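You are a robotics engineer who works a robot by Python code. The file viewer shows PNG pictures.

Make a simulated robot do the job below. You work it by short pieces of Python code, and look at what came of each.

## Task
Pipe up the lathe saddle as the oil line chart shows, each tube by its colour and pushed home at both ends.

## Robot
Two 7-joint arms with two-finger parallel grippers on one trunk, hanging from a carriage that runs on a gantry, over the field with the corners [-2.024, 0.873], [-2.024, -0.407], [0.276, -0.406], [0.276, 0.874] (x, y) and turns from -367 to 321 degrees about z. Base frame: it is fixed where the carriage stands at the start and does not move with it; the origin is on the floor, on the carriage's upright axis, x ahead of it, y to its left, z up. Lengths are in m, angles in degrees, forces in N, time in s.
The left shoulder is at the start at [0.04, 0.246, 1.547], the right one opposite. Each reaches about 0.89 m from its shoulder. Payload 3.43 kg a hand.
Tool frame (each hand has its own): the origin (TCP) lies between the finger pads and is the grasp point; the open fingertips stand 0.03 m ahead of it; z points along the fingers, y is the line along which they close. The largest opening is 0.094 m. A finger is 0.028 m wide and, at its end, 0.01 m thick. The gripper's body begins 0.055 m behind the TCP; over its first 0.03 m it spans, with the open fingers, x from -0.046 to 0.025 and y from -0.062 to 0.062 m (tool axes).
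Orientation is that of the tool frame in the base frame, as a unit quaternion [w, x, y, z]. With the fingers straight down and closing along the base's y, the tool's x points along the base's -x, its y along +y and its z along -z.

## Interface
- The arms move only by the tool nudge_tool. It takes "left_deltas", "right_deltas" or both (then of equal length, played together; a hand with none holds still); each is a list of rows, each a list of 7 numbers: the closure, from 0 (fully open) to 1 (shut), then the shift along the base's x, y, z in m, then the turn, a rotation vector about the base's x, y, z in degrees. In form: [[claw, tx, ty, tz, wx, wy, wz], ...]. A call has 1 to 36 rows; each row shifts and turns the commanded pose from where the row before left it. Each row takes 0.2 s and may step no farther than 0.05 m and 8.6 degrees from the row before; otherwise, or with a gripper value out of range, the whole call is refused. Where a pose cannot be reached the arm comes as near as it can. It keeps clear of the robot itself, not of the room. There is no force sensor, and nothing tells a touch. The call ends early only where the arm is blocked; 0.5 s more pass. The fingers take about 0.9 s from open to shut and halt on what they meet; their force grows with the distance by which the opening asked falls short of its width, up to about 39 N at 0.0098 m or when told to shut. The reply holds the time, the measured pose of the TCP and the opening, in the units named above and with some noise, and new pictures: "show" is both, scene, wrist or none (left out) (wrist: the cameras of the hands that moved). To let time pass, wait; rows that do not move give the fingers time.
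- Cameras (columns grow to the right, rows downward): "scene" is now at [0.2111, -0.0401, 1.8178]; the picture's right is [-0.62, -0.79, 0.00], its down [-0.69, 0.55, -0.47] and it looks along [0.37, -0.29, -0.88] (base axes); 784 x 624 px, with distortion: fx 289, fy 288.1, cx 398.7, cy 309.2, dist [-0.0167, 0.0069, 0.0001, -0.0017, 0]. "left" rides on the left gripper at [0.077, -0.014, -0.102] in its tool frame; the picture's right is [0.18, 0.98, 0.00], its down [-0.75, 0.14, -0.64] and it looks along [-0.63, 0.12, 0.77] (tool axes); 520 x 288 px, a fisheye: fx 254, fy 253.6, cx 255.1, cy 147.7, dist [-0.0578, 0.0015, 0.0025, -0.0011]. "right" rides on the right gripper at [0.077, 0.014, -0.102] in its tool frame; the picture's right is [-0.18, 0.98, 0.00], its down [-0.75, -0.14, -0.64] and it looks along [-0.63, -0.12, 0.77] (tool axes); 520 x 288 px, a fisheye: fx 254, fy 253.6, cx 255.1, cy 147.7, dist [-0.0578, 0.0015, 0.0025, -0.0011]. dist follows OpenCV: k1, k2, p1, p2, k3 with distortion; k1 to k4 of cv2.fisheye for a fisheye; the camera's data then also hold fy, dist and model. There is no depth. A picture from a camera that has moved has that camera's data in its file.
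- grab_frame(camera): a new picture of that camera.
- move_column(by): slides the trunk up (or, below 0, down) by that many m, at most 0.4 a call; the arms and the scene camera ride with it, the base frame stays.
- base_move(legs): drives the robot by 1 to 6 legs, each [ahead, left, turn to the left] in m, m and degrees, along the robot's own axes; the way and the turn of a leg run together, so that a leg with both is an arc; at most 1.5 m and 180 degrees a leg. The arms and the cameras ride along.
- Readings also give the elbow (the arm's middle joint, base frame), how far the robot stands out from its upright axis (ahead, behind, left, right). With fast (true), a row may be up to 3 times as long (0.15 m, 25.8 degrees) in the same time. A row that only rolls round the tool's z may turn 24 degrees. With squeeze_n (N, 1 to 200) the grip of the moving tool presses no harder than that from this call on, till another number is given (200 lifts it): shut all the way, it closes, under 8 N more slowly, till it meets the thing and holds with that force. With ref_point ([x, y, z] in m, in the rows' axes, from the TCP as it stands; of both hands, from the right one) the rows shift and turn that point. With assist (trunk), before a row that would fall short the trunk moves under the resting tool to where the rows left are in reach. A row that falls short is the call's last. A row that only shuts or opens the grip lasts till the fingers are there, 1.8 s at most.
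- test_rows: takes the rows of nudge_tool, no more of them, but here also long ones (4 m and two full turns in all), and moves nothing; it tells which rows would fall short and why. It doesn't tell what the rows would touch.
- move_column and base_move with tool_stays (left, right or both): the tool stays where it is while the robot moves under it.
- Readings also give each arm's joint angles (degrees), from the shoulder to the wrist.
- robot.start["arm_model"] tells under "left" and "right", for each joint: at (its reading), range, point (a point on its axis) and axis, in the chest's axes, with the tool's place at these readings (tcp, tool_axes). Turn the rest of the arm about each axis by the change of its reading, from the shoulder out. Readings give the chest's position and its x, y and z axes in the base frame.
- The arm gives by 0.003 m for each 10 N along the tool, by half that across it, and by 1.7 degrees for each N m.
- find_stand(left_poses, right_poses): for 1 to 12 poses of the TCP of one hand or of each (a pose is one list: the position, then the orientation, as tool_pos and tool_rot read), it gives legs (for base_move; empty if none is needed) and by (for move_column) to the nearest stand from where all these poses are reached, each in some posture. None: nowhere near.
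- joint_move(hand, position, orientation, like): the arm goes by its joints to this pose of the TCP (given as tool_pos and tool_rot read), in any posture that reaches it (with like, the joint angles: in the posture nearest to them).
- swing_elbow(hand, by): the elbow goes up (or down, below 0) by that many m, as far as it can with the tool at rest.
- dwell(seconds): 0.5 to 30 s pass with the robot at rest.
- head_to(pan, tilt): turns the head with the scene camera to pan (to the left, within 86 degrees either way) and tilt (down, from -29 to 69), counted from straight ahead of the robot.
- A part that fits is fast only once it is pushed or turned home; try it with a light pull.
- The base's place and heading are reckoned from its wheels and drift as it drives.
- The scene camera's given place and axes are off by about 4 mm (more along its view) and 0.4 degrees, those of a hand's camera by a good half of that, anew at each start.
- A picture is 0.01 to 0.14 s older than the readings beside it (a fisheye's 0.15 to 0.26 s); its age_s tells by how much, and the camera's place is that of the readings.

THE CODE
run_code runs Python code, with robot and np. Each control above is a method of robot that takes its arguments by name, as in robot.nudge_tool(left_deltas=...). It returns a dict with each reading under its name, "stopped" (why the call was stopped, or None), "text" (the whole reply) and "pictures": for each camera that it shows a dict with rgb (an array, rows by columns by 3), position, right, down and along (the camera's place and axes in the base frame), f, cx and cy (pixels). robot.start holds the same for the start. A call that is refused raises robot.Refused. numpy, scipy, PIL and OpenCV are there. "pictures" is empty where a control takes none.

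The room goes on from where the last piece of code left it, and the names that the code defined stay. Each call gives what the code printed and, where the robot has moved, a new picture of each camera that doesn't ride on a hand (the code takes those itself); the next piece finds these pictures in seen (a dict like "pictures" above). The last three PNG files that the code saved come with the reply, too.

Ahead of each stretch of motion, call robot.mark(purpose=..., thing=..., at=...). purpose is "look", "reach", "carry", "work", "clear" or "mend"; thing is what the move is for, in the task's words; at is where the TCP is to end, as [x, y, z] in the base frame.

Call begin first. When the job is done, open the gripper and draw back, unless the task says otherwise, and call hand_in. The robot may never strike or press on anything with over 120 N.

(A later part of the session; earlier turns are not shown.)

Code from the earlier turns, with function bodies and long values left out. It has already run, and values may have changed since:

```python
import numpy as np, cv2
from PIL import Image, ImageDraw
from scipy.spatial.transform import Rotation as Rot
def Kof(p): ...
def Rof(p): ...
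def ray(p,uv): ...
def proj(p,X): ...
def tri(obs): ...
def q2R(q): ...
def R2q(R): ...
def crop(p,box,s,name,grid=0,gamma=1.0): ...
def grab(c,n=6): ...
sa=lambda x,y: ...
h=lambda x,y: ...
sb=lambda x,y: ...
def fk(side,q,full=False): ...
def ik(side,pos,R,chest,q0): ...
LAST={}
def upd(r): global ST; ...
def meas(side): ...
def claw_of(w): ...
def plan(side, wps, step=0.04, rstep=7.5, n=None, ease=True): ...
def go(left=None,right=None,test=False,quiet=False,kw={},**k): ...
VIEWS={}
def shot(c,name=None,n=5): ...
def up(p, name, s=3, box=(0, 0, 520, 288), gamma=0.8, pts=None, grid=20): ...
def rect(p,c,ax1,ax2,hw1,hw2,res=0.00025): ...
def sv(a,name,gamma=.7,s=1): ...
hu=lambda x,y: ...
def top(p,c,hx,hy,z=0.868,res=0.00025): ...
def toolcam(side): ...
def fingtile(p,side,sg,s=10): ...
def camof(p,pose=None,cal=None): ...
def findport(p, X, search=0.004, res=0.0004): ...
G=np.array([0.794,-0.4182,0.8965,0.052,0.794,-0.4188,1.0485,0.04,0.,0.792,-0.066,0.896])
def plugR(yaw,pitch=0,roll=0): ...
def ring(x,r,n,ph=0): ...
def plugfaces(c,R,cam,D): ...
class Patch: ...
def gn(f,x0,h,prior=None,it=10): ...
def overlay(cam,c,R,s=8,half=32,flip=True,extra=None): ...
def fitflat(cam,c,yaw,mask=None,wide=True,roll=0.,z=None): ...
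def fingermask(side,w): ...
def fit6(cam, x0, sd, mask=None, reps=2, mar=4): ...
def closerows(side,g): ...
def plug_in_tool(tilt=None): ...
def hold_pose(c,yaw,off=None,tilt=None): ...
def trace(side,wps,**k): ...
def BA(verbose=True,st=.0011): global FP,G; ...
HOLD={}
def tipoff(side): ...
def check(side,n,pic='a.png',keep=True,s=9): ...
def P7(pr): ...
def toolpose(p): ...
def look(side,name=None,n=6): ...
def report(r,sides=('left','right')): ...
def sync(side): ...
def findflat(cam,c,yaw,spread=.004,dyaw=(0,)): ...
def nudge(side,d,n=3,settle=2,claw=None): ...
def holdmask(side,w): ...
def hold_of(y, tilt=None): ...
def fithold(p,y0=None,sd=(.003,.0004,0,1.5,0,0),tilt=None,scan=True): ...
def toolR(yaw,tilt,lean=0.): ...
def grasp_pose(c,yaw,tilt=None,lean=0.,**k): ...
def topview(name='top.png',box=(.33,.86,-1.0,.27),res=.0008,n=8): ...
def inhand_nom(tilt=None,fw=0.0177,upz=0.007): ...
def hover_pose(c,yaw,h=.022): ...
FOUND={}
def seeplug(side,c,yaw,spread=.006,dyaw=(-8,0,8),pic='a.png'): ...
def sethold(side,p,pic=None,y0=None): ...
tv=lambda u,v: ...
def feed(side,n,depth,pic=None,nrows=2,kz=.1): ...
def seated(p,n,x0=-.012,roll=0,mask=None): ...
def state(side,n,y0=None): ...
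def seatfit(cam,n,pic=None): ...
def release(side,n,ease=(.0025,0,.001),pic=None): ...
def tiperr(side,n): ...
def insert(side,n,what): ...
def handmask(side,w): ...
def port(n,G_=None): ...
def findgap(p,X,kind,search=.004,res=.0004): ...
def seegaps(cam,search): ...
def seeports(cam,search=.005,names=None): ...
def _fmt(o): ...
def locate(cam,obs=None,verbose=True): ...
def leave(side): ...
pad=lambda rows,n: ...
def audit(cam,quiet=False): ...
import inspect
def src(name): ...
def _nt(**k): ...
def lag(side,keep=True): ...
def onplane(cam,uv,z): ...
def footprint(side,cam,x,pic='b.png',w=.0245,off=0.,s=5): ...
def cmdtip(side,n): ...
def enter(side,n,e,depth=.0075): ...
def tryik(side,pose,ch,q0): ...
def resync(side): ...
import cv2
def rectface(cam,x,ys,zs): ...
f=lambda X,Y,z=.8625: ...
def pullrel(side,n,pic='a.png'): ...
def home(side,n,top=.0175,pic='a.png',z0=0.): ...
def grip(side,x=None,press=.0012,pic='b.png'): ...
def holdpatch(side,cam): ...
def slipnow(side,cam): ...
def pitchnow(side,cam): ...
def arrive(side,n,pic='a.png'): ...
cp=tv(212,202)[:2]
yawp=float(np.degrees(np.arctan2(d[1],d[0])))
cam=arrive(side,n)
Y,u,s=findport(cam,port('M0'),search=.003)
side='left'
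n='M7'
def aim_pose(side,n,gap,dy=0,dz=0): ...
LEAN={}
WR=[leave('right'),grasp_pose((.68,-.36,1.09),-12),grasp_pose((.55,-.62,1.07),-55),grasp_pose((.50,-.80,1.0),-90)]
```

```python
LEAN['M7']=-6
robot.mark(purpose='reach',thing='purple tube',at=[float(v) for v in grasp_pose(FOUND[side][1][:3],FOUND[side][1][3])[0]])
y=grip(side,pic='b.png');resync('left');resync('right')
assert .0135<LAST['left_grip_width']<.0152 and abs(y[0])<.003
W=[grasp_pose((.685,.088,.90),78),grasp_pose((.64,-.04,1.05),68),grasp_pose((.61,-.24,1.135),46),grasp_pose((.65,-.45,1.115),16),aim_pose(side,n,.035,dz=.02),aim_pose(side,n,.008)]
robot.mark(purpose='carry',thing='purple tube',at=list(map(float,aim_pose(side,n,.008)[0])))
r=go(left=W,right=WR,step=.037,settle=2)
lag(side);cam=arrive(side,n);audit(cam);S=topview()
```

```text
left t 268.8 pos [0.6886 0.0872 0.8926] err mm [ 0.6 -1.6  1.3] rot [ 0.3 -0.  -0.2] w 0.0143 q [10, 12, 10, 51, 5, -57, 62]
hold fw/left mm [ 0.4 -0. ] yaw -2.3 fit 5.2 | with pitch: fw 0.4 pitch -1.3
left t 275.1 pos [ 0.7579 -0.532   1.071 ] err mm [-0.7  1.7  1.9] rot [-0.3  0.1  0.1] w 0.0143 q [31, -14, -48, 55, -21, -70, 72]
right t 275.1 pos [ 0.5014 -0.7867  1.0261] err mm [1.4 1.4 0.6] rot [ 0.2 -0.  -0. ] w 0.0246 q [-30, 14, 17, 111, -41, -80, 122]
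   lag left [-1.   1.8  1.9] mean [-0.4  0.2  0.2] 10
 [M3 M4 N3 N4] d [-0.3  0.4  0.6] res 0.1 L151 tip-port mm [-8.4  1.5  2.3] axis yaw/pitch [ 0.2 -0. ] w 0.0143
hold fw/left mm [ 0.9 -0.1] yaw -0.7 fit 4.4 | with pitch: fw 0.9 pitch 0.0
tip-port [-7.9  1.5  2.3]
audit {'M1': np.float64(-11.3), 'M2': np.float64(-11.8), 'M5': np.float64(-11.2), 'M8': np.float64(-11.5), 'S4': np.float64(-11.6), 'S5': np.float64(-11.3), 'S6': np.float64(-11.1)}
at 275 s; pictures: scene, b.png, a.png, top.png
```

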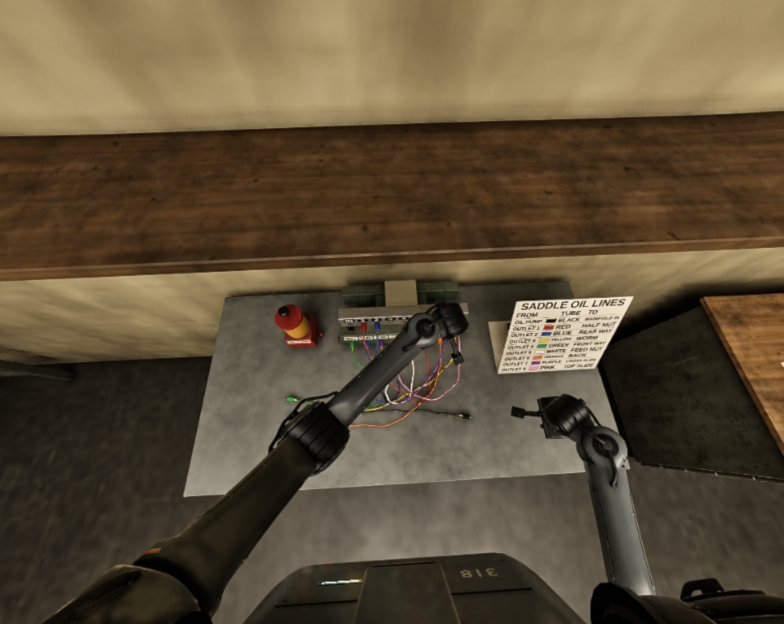

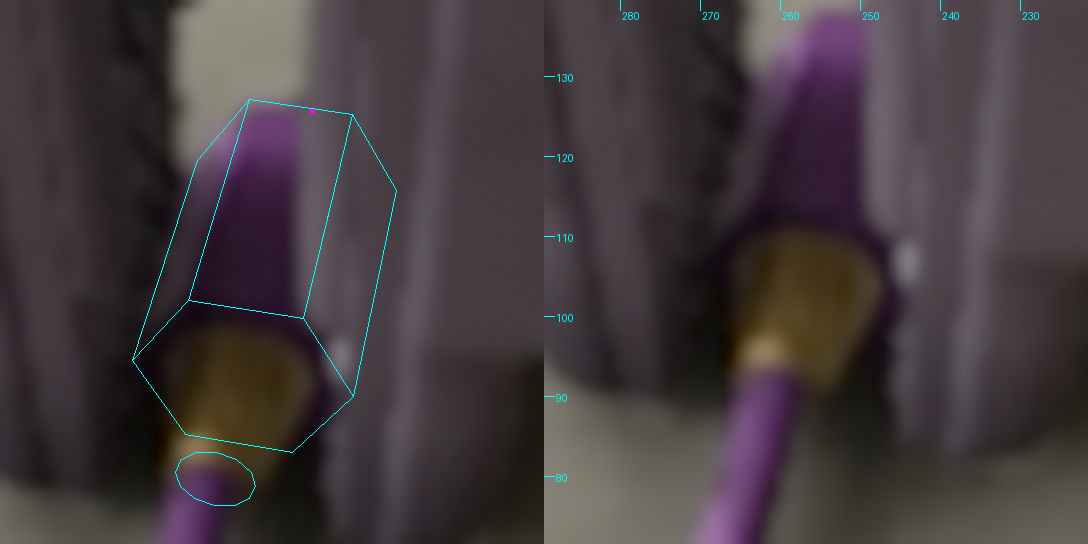

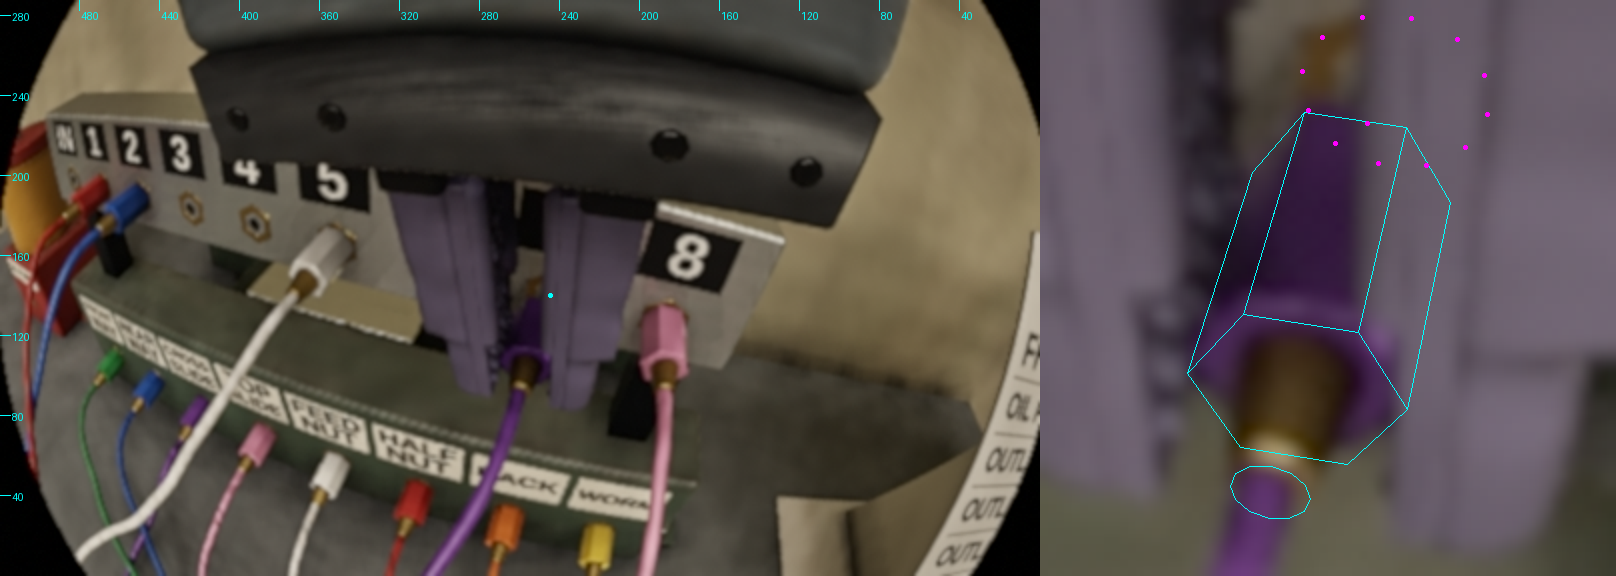

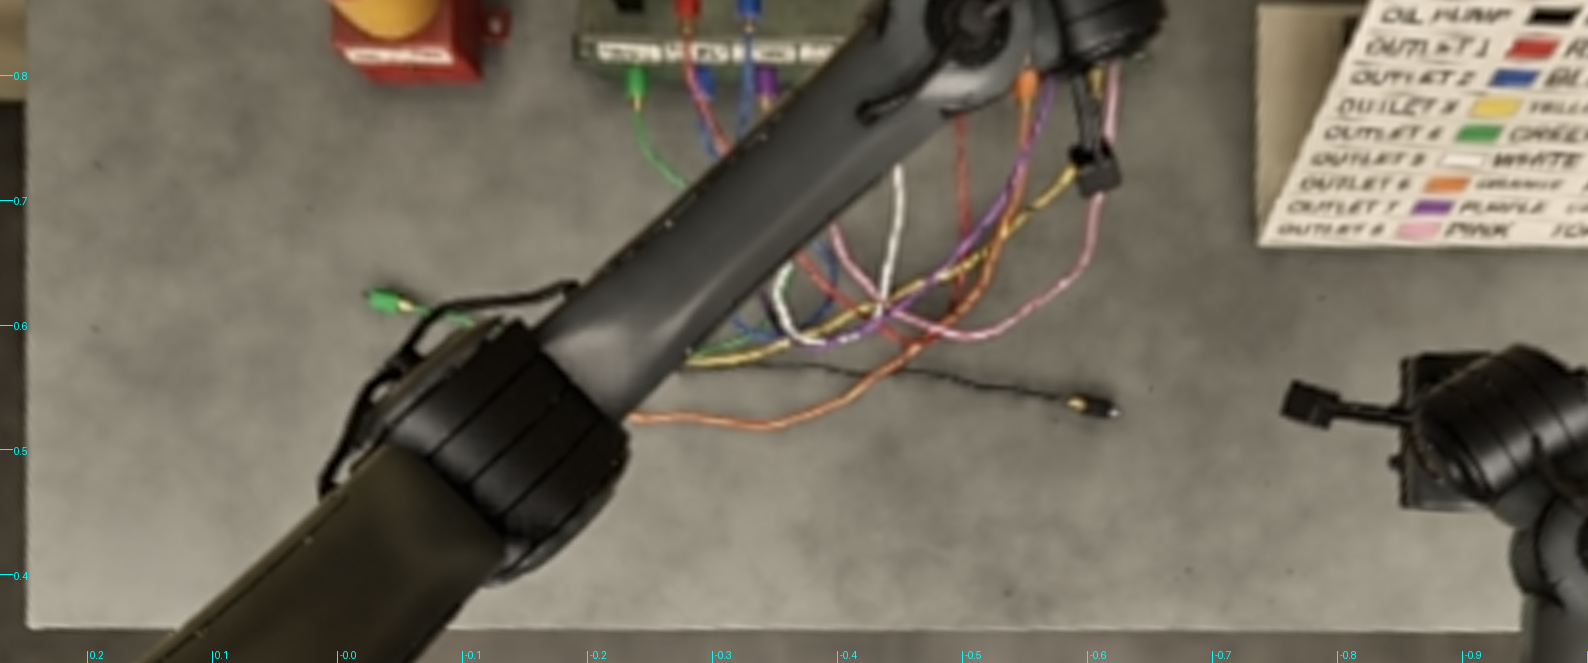

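```python
code='''
from scipy.special import erf
_port1=globals().get('_port1',port);_see1=globals().get('_see1',seeports)
PW=.01465
def port(n,G_=None):
    if n[0] in 'LR': return _port1('M'+n[1],G_)+[-.0002,PW if n[0]=='L' else -PW,.01635]
    return _port1(n,G_)
def findcorner(p,X,sg,search=.003,res=.0003,h=.003,dark=True):
    # dark quadrant lies above, on the side sg (+1: toward -y, i.e. picture right)
    H=h+search;a=rect(p,X,(0,-1,0),(0,0,-1),H,H,res).sum(2).astype(np.float32);k=int(h/res);g=np.arange(-k,k+1)*res
    s0=.0007*np.linalg.norm(X-p['position'])/.12
    T=(-1 if dark else 1)*np.outer(.5+.5*erf(-g/s0/1.414),.5+.5*erf(sg*g/s0/1.414))
    s=cv2.matchTemplate(a,T.astype(np.float32),cv2.TM_CCOEFF_NORMED)
    i,j=np.unravel_index(np.argmax(s[1:-1,1:-1]),(s.shape[0]-2,s.shape[1]-2));i+=1;j+=1
    di=0.5*(s[i-1,j]-s[i+1,j])/(s[i-1,j]-2*s[i,j]+s[i+1,j]);dj=0.5*(s[i,j-1]-s[i,j+1])/(s[i,j-1]-2*s[i,j]+s[i,j+1])
    Y=np.array(X)+np.array([0,-(-H+(j+dj+k)*res),-(-H+(i+di+k)*res)])
    return Y,proj(p,Y),float(s[i,j])
def seecorners(cam,search):
    m=handmask(cam['cam'],cam['w']);out=[]
    for n in['L%d'%i for i in range(9)]+['R%d'%i for i in range(9)]:
        X=port(n);d=X-cam['position']
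        if d[0]<.68*np.linalg.norm(d) or d@cam['along']<0 or np.linalg.norm(d)>.2: continue
        uv=np.round(proj(cam,[X+[0,a,b] for a in(-.003,.003) for b in(-.003,.003)])).astype(int)
        if uv.min()<2 or uv[:,0].max()>517 or uv[:,1].max()>285 or not m[uv[:,1],uv[:,0]].all(): continue
        Y,u,s=findcorner(cam,X,1 if n[0]=='L' else -1,search=min(search,.004))
        if s>.93: out.append((n,u,s))
    return out
def seeports(cam,search=.005,names=None):
    return _see1(cam,search=search)+(seecorners(cam,search) if USE_C else [])
USE_C=False
'''
open('lib25.py','w').write(code);exec(code)
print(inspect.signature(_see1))
for k in['R110','L121','L132','R141','L151']:
    c=camof(VIEWS[k],VIEWS[k]['tp']);o=seecorners(c,.003)
    print(k,[(a,*np.round((findcorner(c,port(a),1 if a[0]=='L' else -1)[0]-port(a))[1:]*1000,2).tolist(),round(s,2)) for a,u,s in o])
```

```text
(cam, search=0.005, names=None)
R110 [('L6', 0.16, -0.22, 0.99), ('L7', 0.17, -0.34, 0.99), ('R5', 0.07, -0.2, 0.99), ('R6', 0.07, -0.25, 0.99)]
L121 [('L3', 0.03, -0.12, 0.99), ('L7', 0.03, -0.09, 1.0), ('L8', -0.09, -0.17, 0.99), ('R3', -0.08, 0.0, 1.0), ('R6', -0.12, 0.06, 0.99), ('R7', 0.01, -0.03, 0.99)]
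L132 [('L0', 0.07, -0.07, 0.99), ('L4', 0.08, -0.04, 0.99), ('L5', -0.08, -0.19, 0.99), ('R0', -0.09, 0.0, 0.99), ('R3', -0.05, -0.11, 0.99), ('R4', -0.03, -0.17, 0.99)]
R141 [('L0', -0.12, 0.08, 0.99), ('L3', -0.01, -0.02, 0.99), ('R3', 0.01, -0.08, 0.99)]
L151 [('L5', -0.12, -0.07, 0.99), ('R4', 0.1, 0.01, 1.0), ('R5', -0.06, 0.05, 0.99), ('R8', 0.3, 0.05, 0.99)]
at 275 s; pictures: none, as the robot has not moved
```

```python
_port2=port
USE_C=True
code='''
def insert(side,n,what):
    robot.mark(purpose='work',thing=what,at=list(map(float,aim_pose(side,n,-.008)[0])))
    go(**{side:[aim_pose(side,n,.0013)]},step=.003,settle=2,quiet=True)
    cam,e=check(side,n,pic=None,keep=False)
    for k in range(2):
        if max(abs(e[1]),abs(e[2]))<=(.0008,.001)[k] and e[0]>-.0035: break
        nudge(side,np.array([max(-.001-e[0],0),-e[1],-e[2]]),n=1,settle=2);cam,e=check(side,n,pic=None,keep=False)
    assert max(abs(e[1]),abs(e[2]))<=.0011
    enter(side,n,e);cam,e=check(side,n,pic='a.png',keep=False);p1,sl=pitchnow(side,cam);print('   pitch',round(p1,1),'slip',round(sl*1000,1))
    assert e[0]>.0015 and abs(sl)<.0009,'not entered'
    return home(side,n)
'''
open('lib26.py','w').write(code);exec(code)
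cam,e=check(side,n,pic=None,keep=False)
x=insert(side,n,'purple tube into outlet 7')
```

```text
[M3 M4 N3 N4 L5 R4 R5 R8] d [-0.5  0.3  0.7] res 0.2 L152 tip-port mm [-8.1  1.3  2.5] axis yaw/pitch [ 0.2 -0. ] w 0.0143
 [M3 M4 N3 N4 L5 R5 R8] d [0.4 0.3 0.5] res 0.2 L153 tip-port mm [-0.9 -0.3 -0.5] axis yaw/pitch [0.4 0. ] w 0.0143
 [M3 M4 N3 N4 R5 R8] d [-0.4  0.2  0.3] res 0.1 L154 tip-port mm [ 2.8 -0.3 -0.3] axis yaw/pitch [ 0.2 -0.5] w 0.0143
   pitch -2.1 slip -0.1
   cmd tip [ 7.3 -1.  -1.4]
 [M3 M4 N3 N4 L6 R5 R8] d [-0.2  0.1  0.6] res 0.2 L155 tip-port mm [ 7.4 -0.2 -0.5] axis yaw/pitch [-0.2 -0.9] w 0.0143
   pitch -4.0 slip -0.2
 [M3 M4 N3 N4 L6 R5 R8] d [0.8 0.5 0.1] res 0.1 L156 tip-port mm [ 7.9 -0.3 -0.9] axis yaw/pitch [-0.2 -1.6] w 0.0143
   pitch -3.1 slip -1.1
 [M3 M4 N3 N4 L6 R5 R8] d [0.8 0.6 0.1] res 0.1 L157 tip-port mm [ 7.9 -0.3 -0.9] axis yaw/pitch [-0.2 -1.6] w 0.0143
   back by [-14.6   0.   -4.1]
 [M3 M4 N3 N4 L6 R5 R8] d [-0.3  0.2  0.5] res 0.1 L158 tip-port mm [ 8.  -0.2 -0.9] axis yaw/pitch [0. 0.] w 0.0143
   under light pull moved 0.1 cmd tip [ 6.1 -1.1 -0.4]
 [M3 M4 N3 N4 R5 R8] d [0.  0.9 0.6] res 0.2 L159 tip-port mm [ 8.1 -0.7  0.9] axis yaw/pitch [ 0.  -0.1] w 0.0244
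seat M7 [-10.79  -0.06  -0.57] [ 0.4 -0.1 -6.2] 2.59
   lag left [ 0.2 -0.7  0.5] mean [-0.4  0.2  0.2] 11
at 281 s; pictures: scene, a.png
```

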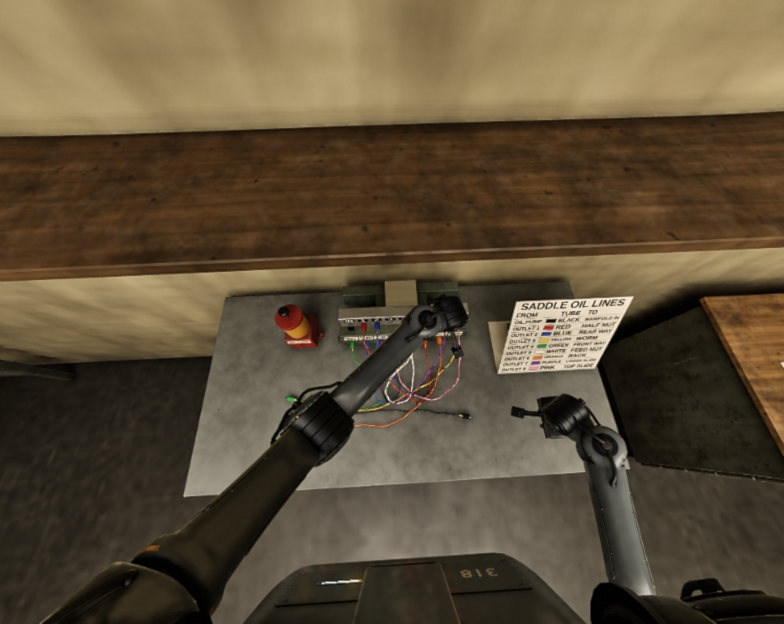

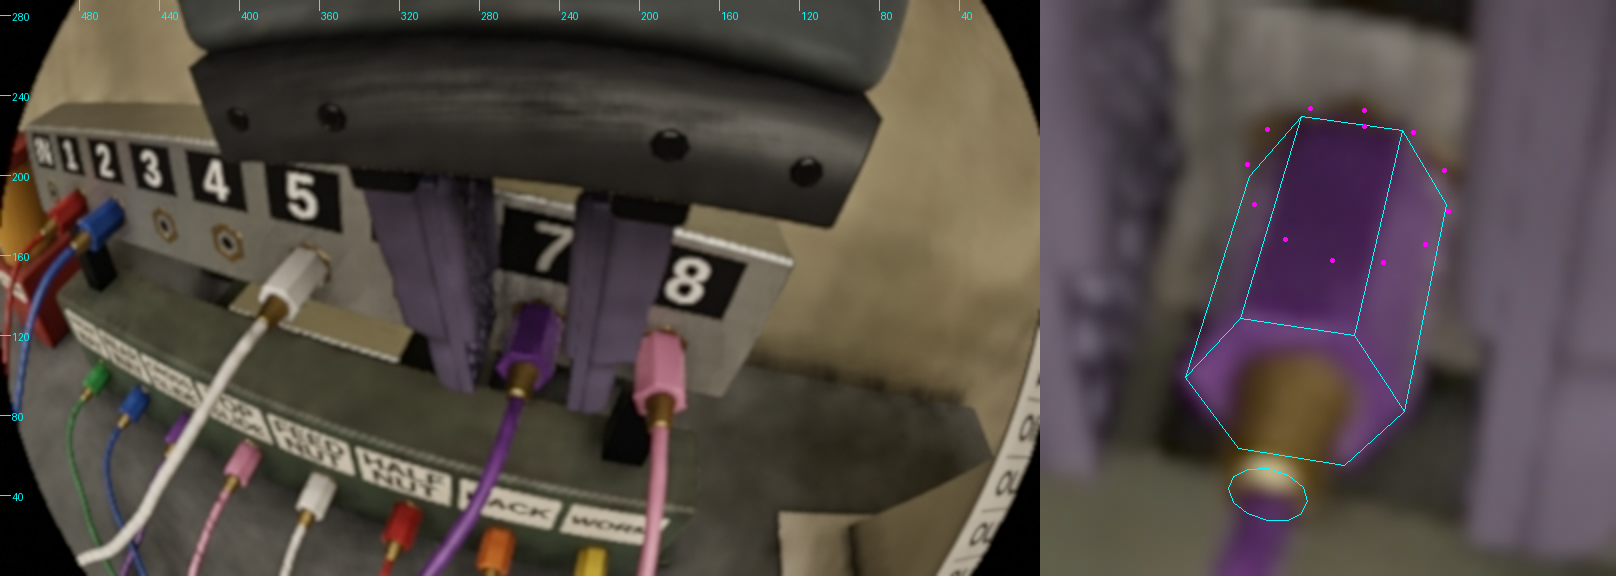

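```python
c=tv(528,402)[:2];yaw=86;hv=hover_pose(c,yaw,.024);resync('left');c1=claw_of(.021);print(c)
robot.mark(purpose='reach',thing='orange tube',at=list(map(float,hv[0])))
r=go(left=[leave('left'),grasp_pose((.68,-.47,1.085),14),grasp_pose((.555,-.24,1.03),60),(*grasp_pose(np.r_[c+[0,-.008],.925],yaw-3),c1),hv],step=.04,rstep=8.2,settle=2)
lag('left')
x=seeplug('left',c,yaw,.008,(-10,0,10));footprint('left',camof(FOUND['left'][0]),x,w=.021);S=topview()
```

```text
[ 0.5314 -0.1514]
left t 284.8 pos [ 0.5306 -0.1627  0.9174] err mm [0.  0.6 0.9] rot [0.2 0.3 0.3] w 0.0211 q [-12, 22, -36, 90, 3, -76, 123]
   lag left [-0.3  0.7  1.1] mean [-0.4  0.2  0.3] 12
plug [ 0.5311 -0.1502  0.867  82.6588] fit 2.3 | free pitch/roll [2.4 2.2] 1.98
at 285 s; pictures: scene, a.png, b.png, top.png
```

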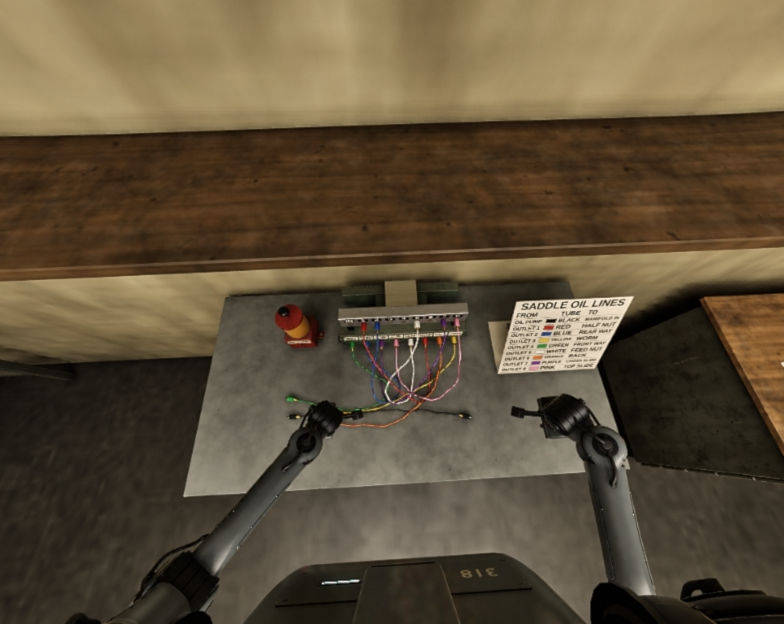

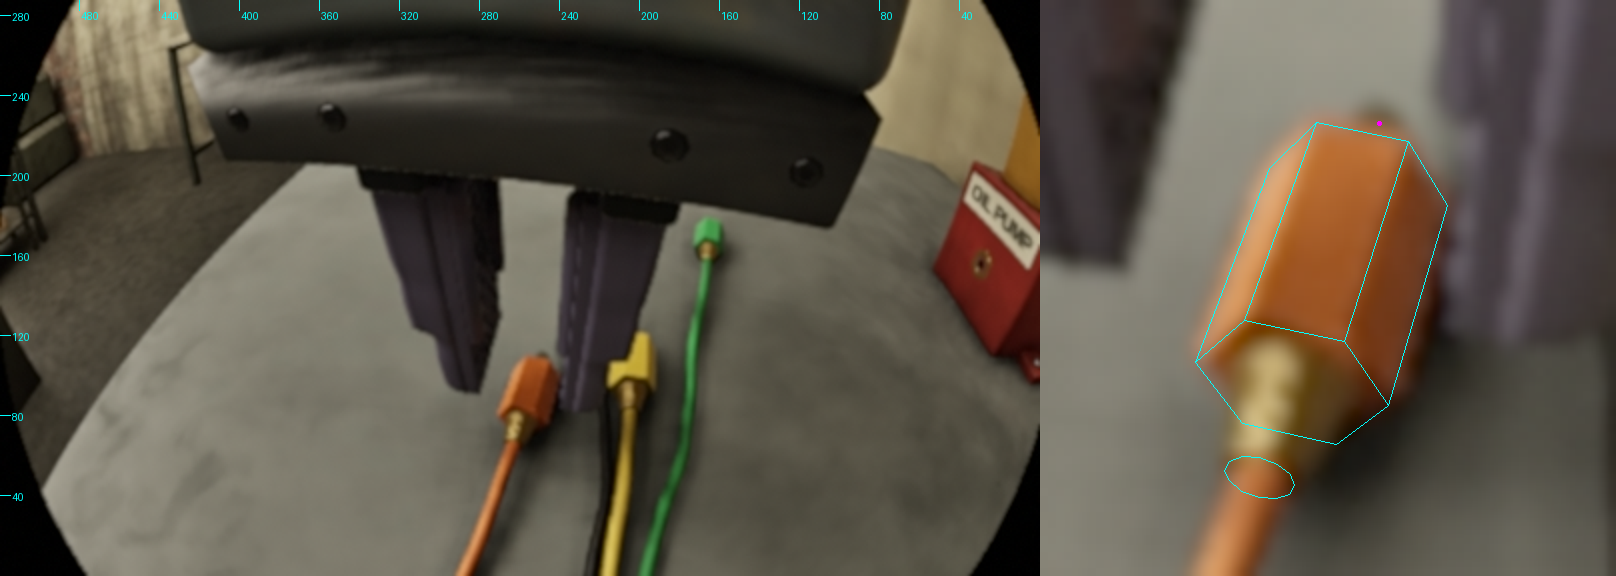

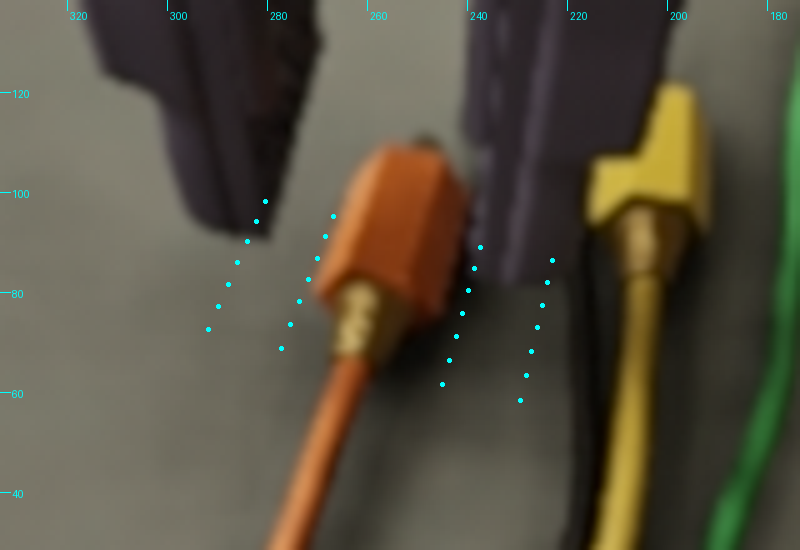

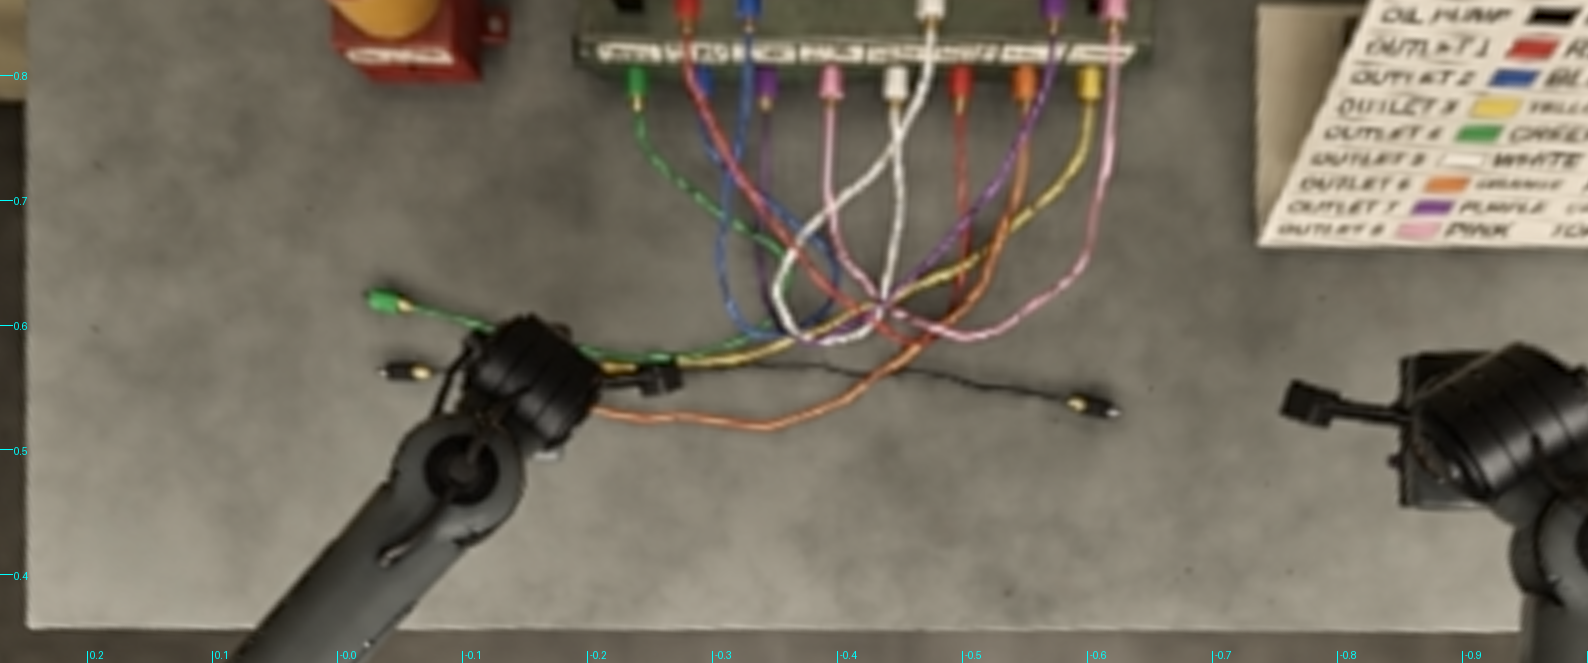

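```python
side='left';n='M6'
robot.mark(purpose='reach',thing='orange tube',at=[float(v) for v in grasp_pose(FOUND[side][1][:3],FOUND[side][1][3])[0]])
y=grip(side,pic='b.png');resync('left')
assert .0135<LAST['left_grip_width']<.0152 and abs(y[0])<.003 and meas('left')[0][2]<.8935
W=[grasp_pose((.529,-.16,.90),82),grasp_pose((.52,-.25,1.035),66),grasp_pose((.57,-.385,1.115),36),grasp_pose((.675,-.475,1.10),9),aim_pose(side,n,.033,dz=.02),aim_pose(side,n,.008)]
robot.mark(purpose='carry',thing='orange tube',at=list(map(float,aim_pose(side,n,.008)[0])))
r=go(left=W,step=.037,settle=2)
lag(side);cam=arrive(side,n);audit(cam);S=topview()
```

```text
left t 286.8 pos [ 0.5277 -0.1617  0.8918] err mm [-1.9  0.2  0.5] rot [-0.  -0.  -0.4] w 0.0144 q [-10, 22, -39, 85, 3, -71, 122]
hold fw/left mm [-0.9  0.5] yaw -0.5 fit 7.1 | with pitch: fw -1.1 pitch 0.7
left t 291.2 pos [ 0.7589 -0.4967  1.0711] err mm [-0.8 -0.3  1.9] rot [-0.2  0.1 -0.3] w 0.0144 q [30, -11, -48, 59, -20, -76, 68]
   lag left [-1.2 -0.   2.2] mean [-0.4  0.2  0.4] 13
 [M3 M4 N2 N3 N7 L4 L8 R4 R7 R8] d [-0.3 -0.   0. ] res 0.2 L161 tip-port mm [-9.4 -1.5  1.7] axis yaw/pitch [-0.2 -0.1] w 0.0144
hold fw/left mm [-0.1 -0.1] yaw -0.5 fit 5.5 | with pitch: fw -0.4 pitch -1.3
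tip-port [-8.5 -1.5  1.7]
audit {'M1': np.float64(-11.2), 'M2': np.float64(-11.2), 'M8': np.float64(-11.7), 'S3': np.float64(-11.2), 'S4': np.float64(-11.6), 'S5': np.float64(-11.3)}
at 291 s; pictures: scene, b.png, a.png, top.png
```

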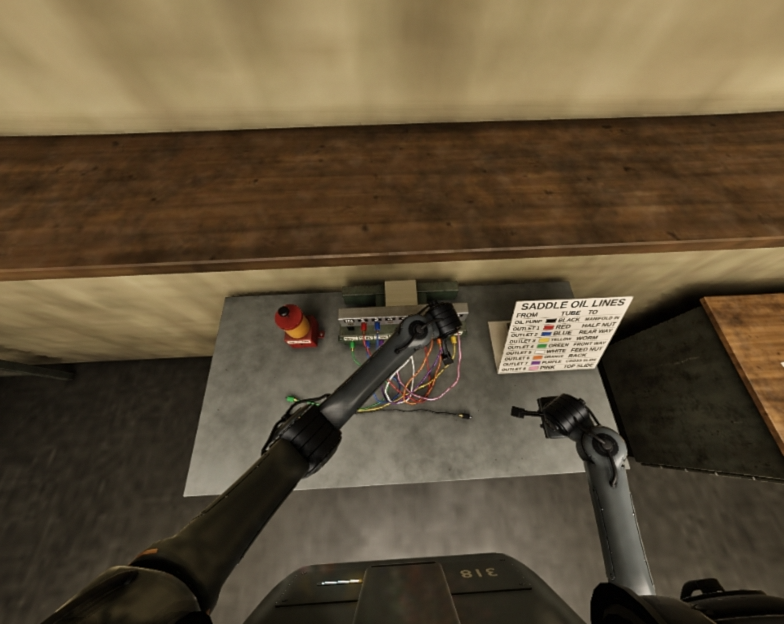

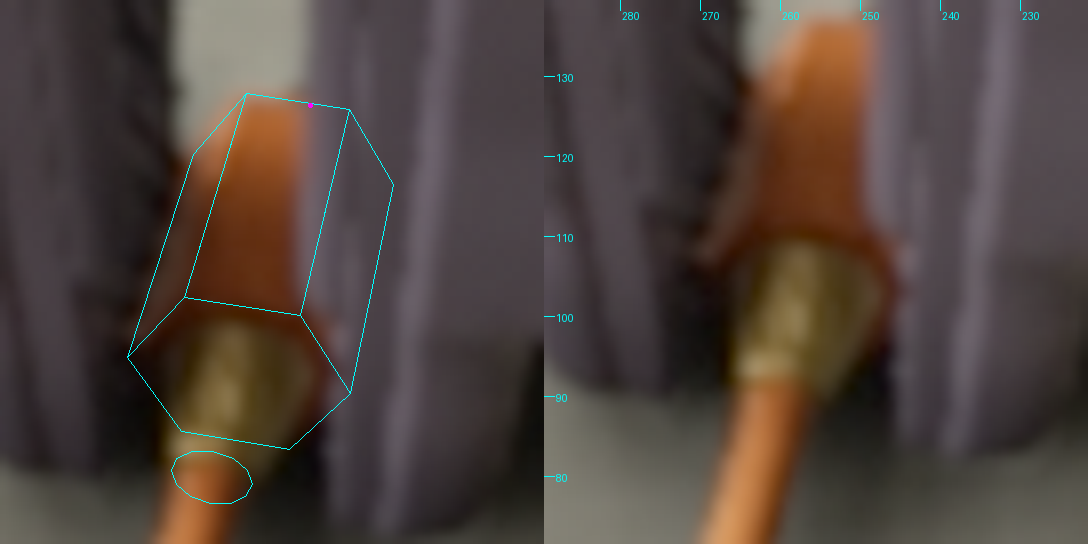

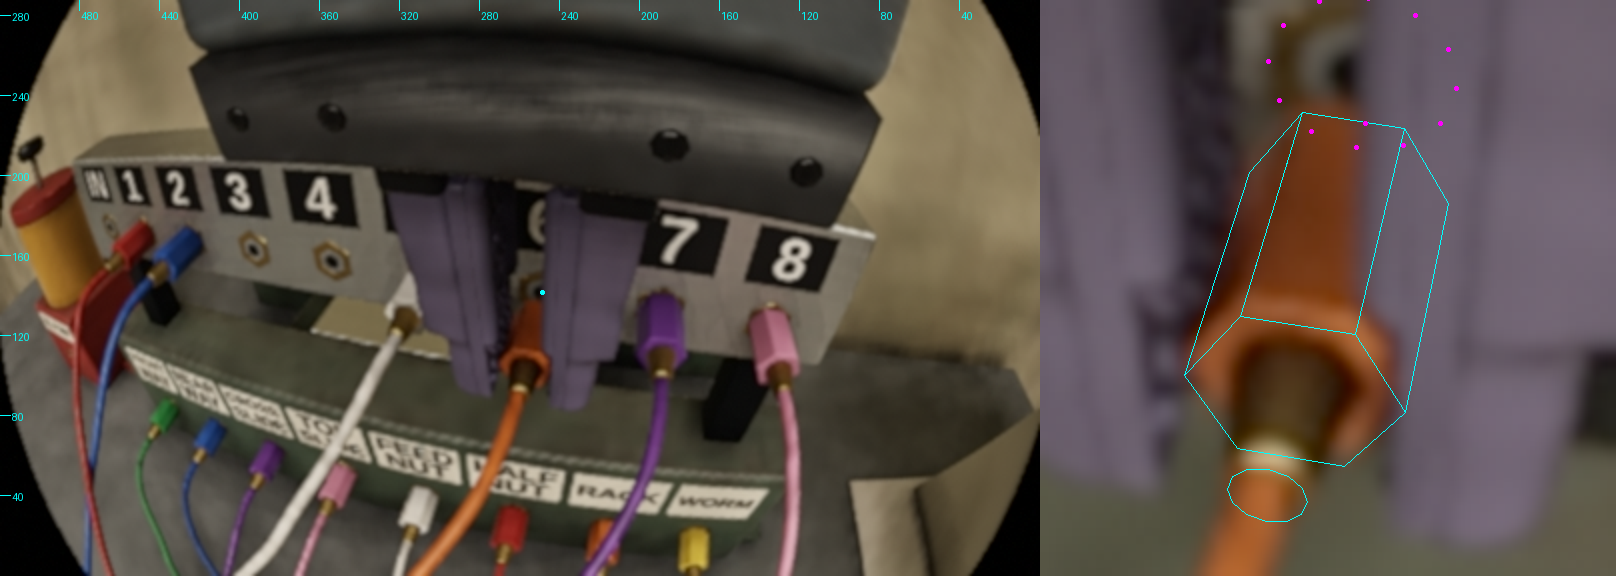

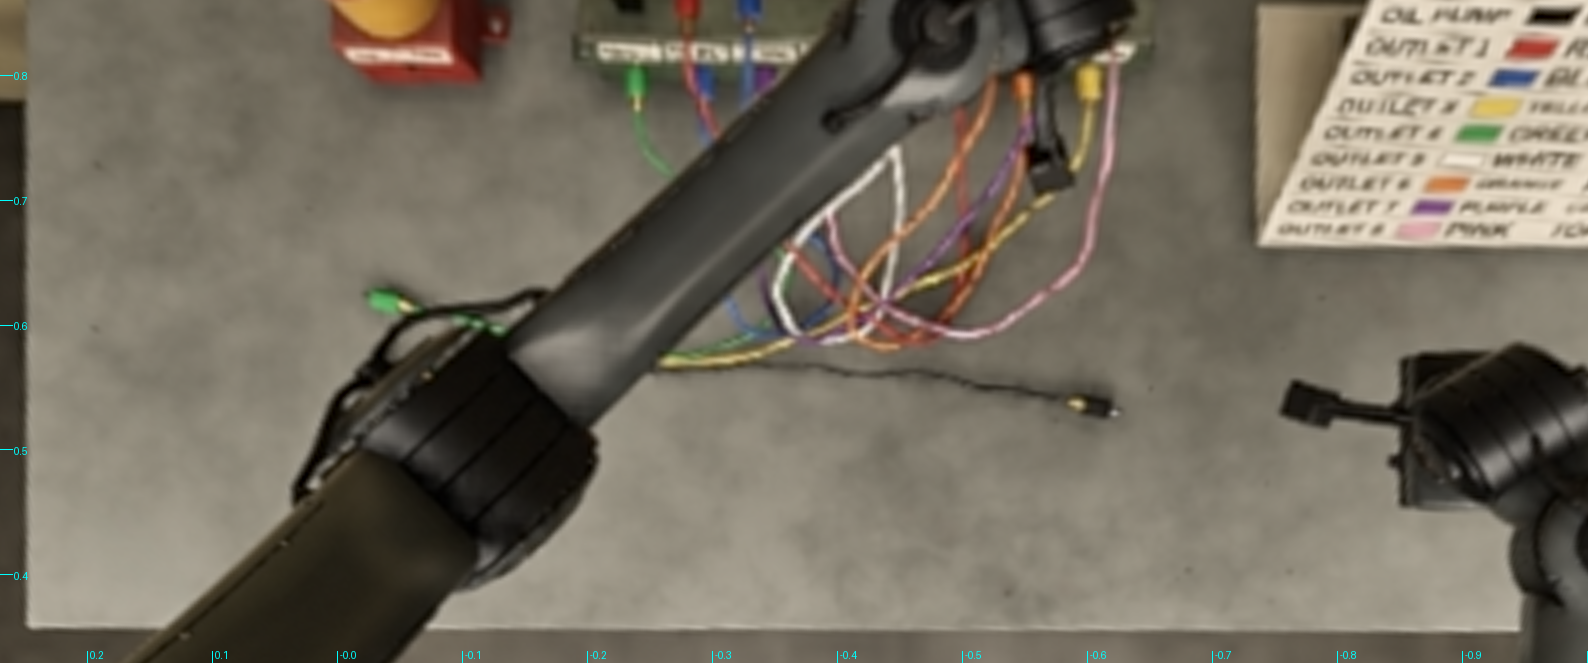

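```python
x=insert(side,n,'orange tube into outlet 6')
```

```text
[M3 M4 N2 N3 N7 L8 R4 R7 R8] d [-0.4  0.4  0.4] res 0.1 L162 tip-port mm [-1.5 -0.2 -0.5] axis yaw/pitch [-0.2 -0.1] w 0.0144
 [M3 M4 N2 N3 N7 L5 L8 R4 R7 R8] d [-0.7  0.6 -0.4] res 0.2 L163 tip-port mm [ 2.7 -0.3 -0.6] axis yaw/pitch [ 0.  -0.3] w 0.0144
   pitch -2.0 slip 0.0
   cmd tip [ 7.4  1.3 -0.6]
 [M3 M4 N3 N4 N7 L5 L8 R4 R7 R8] d [-0.1  1.3  0.7] res 0.1 L164 tip-port mm [ 7.5 -0.2 -0.7] axis yaw/pitch [-0.1 -1. ] w 0.0144
   pitch -4.7 slip 0.0
 [M3 M4 N3 N4 N7 L5 L8 R4 R7 R8] d [0.1 0.7 0.6] res 0.2 L165 tip-port mm [ 7.4 -0.1 -0.6] axis yaw/pitch [-0.2 -1.4] w 0.0144
   pitch -2.2 slip 0.0
 [M3 M4 N3 N4 N7 L5 L8 R4 R7 R8] d [0.1 0.7 0.6] res 0.2 L166 tip-port mm [ 7.4 -0.1 -0.6] axis yaw/pitch [-0.2 -1.4] w 0.0144
   back by [-15.1  -1.   -4.7]
 [M3 M4 N2 N3 N4 N7 L5 L8 R4 R7 R8] d [-0.2  0.3  0.9] res 0.2 L167 tip-port mm [ 7.4 -0.1 -0.5] axis yaw/pitch [0.1 0.2] w 0.0144
   under light pull moved 0.0 cmd tip [ 5.6  0.3 -0.2]
 [M3 M4 N2 N3 N7 L8 R4 R7 R8] d [-0.2  1.4 -0.3] res 0.1 L168 tip-port mm [7.6 1.7 0.3] axis yaw/pitch [0.1 0.1] w 0.0245
seat M6 [-9.63  0.45 -0.85] [1.  1.  0.1] 4.32
   lag left [0.4 1.2 0.4] mean [-0.4  0.3  0.4] 14
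at 297 s; pictures: scene, a.png
```

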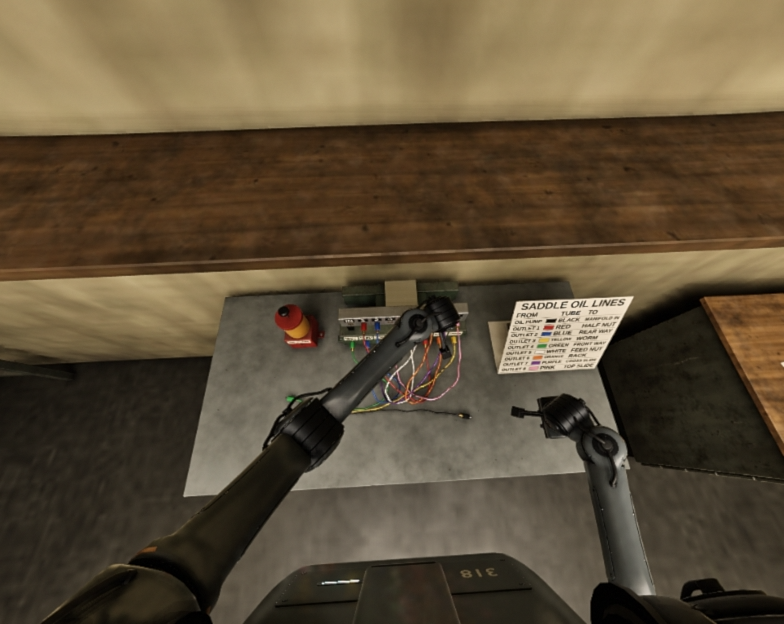

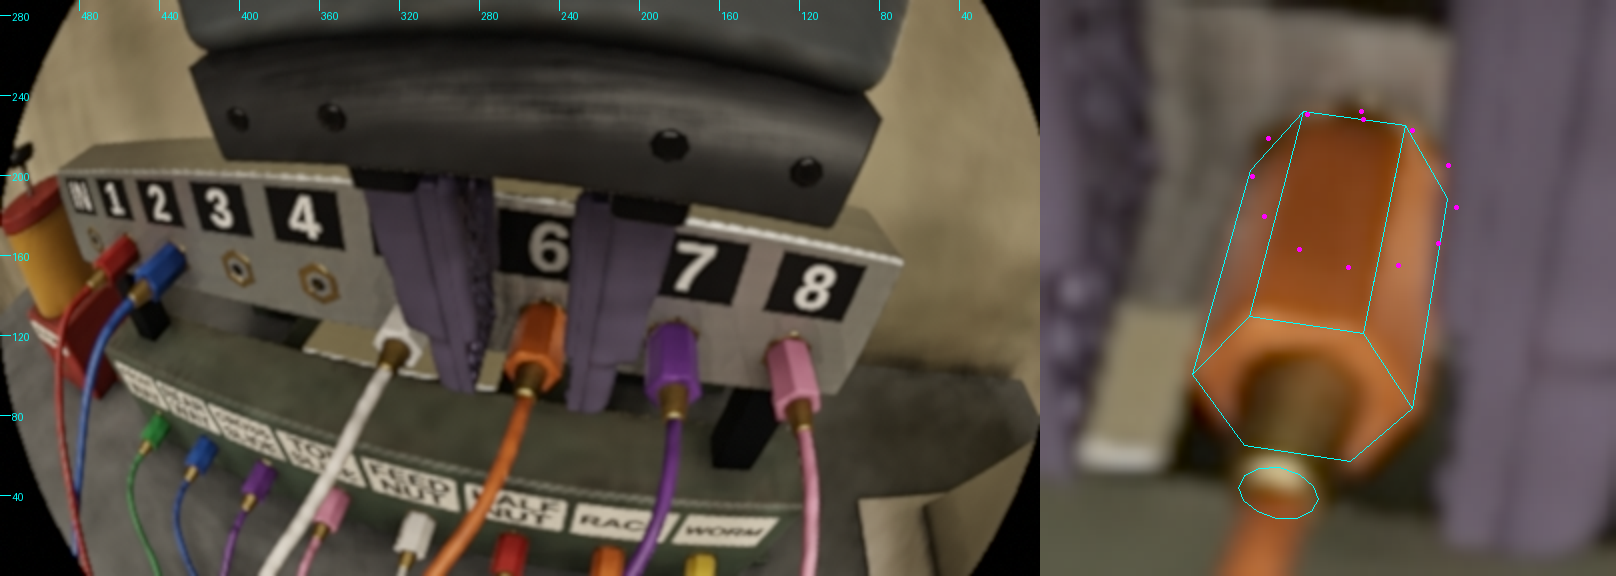

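```python
c=tv(382,300)[:2];d=tv(364,296)-tv(412,307);yaw=float(np.degrees(np.arctan2(d[1],d[0])));print(c,yaw);hv=hover_pose(c,yaw,.024);resync('left')
robot.mark(purpose='reach',thing='green tube',at=list(map(float,hv[0])))
r=go(left=[leave('left'),grasp_pose((.685,-.42,1.088),14),grasp_pose((.615,-.15,1.04),56),grasp_pose(np.r_[c+[0,-.008],.925],yaw-3),hv],step=.042,rstep=8.2,settle=2)
lag('left')
x=seeplug('left',c,yaw,.008,(-10,0,10));S=topview()
im=Image.open('top.png');im.crop((600,0,1150,400)).resize((1375,1000),Image.LANCZOS).save('b.png')
```

```text
[ 0.613  -0.0346] 77.09259132873412
left t 301.1 pos [ 0.6114 -0.0463  0.9144] err mm [ 1.1 -0.1 -2.1] rot [-0.2  0.2  0.2] w 0.0245 q [-10, 17, -12, 81, -2, -68, 93]
   lag left [ 0.7  0.1 -1.6] mean [-0.3  0.3  0.3] 15
plug [ 0.6128 -0.037   0.867  76.0167] fit 2.21 | free pitch/roll [1.3 1.7] 2.13
at 301 s; pictures: scene, a.png, top.png, b.png
```

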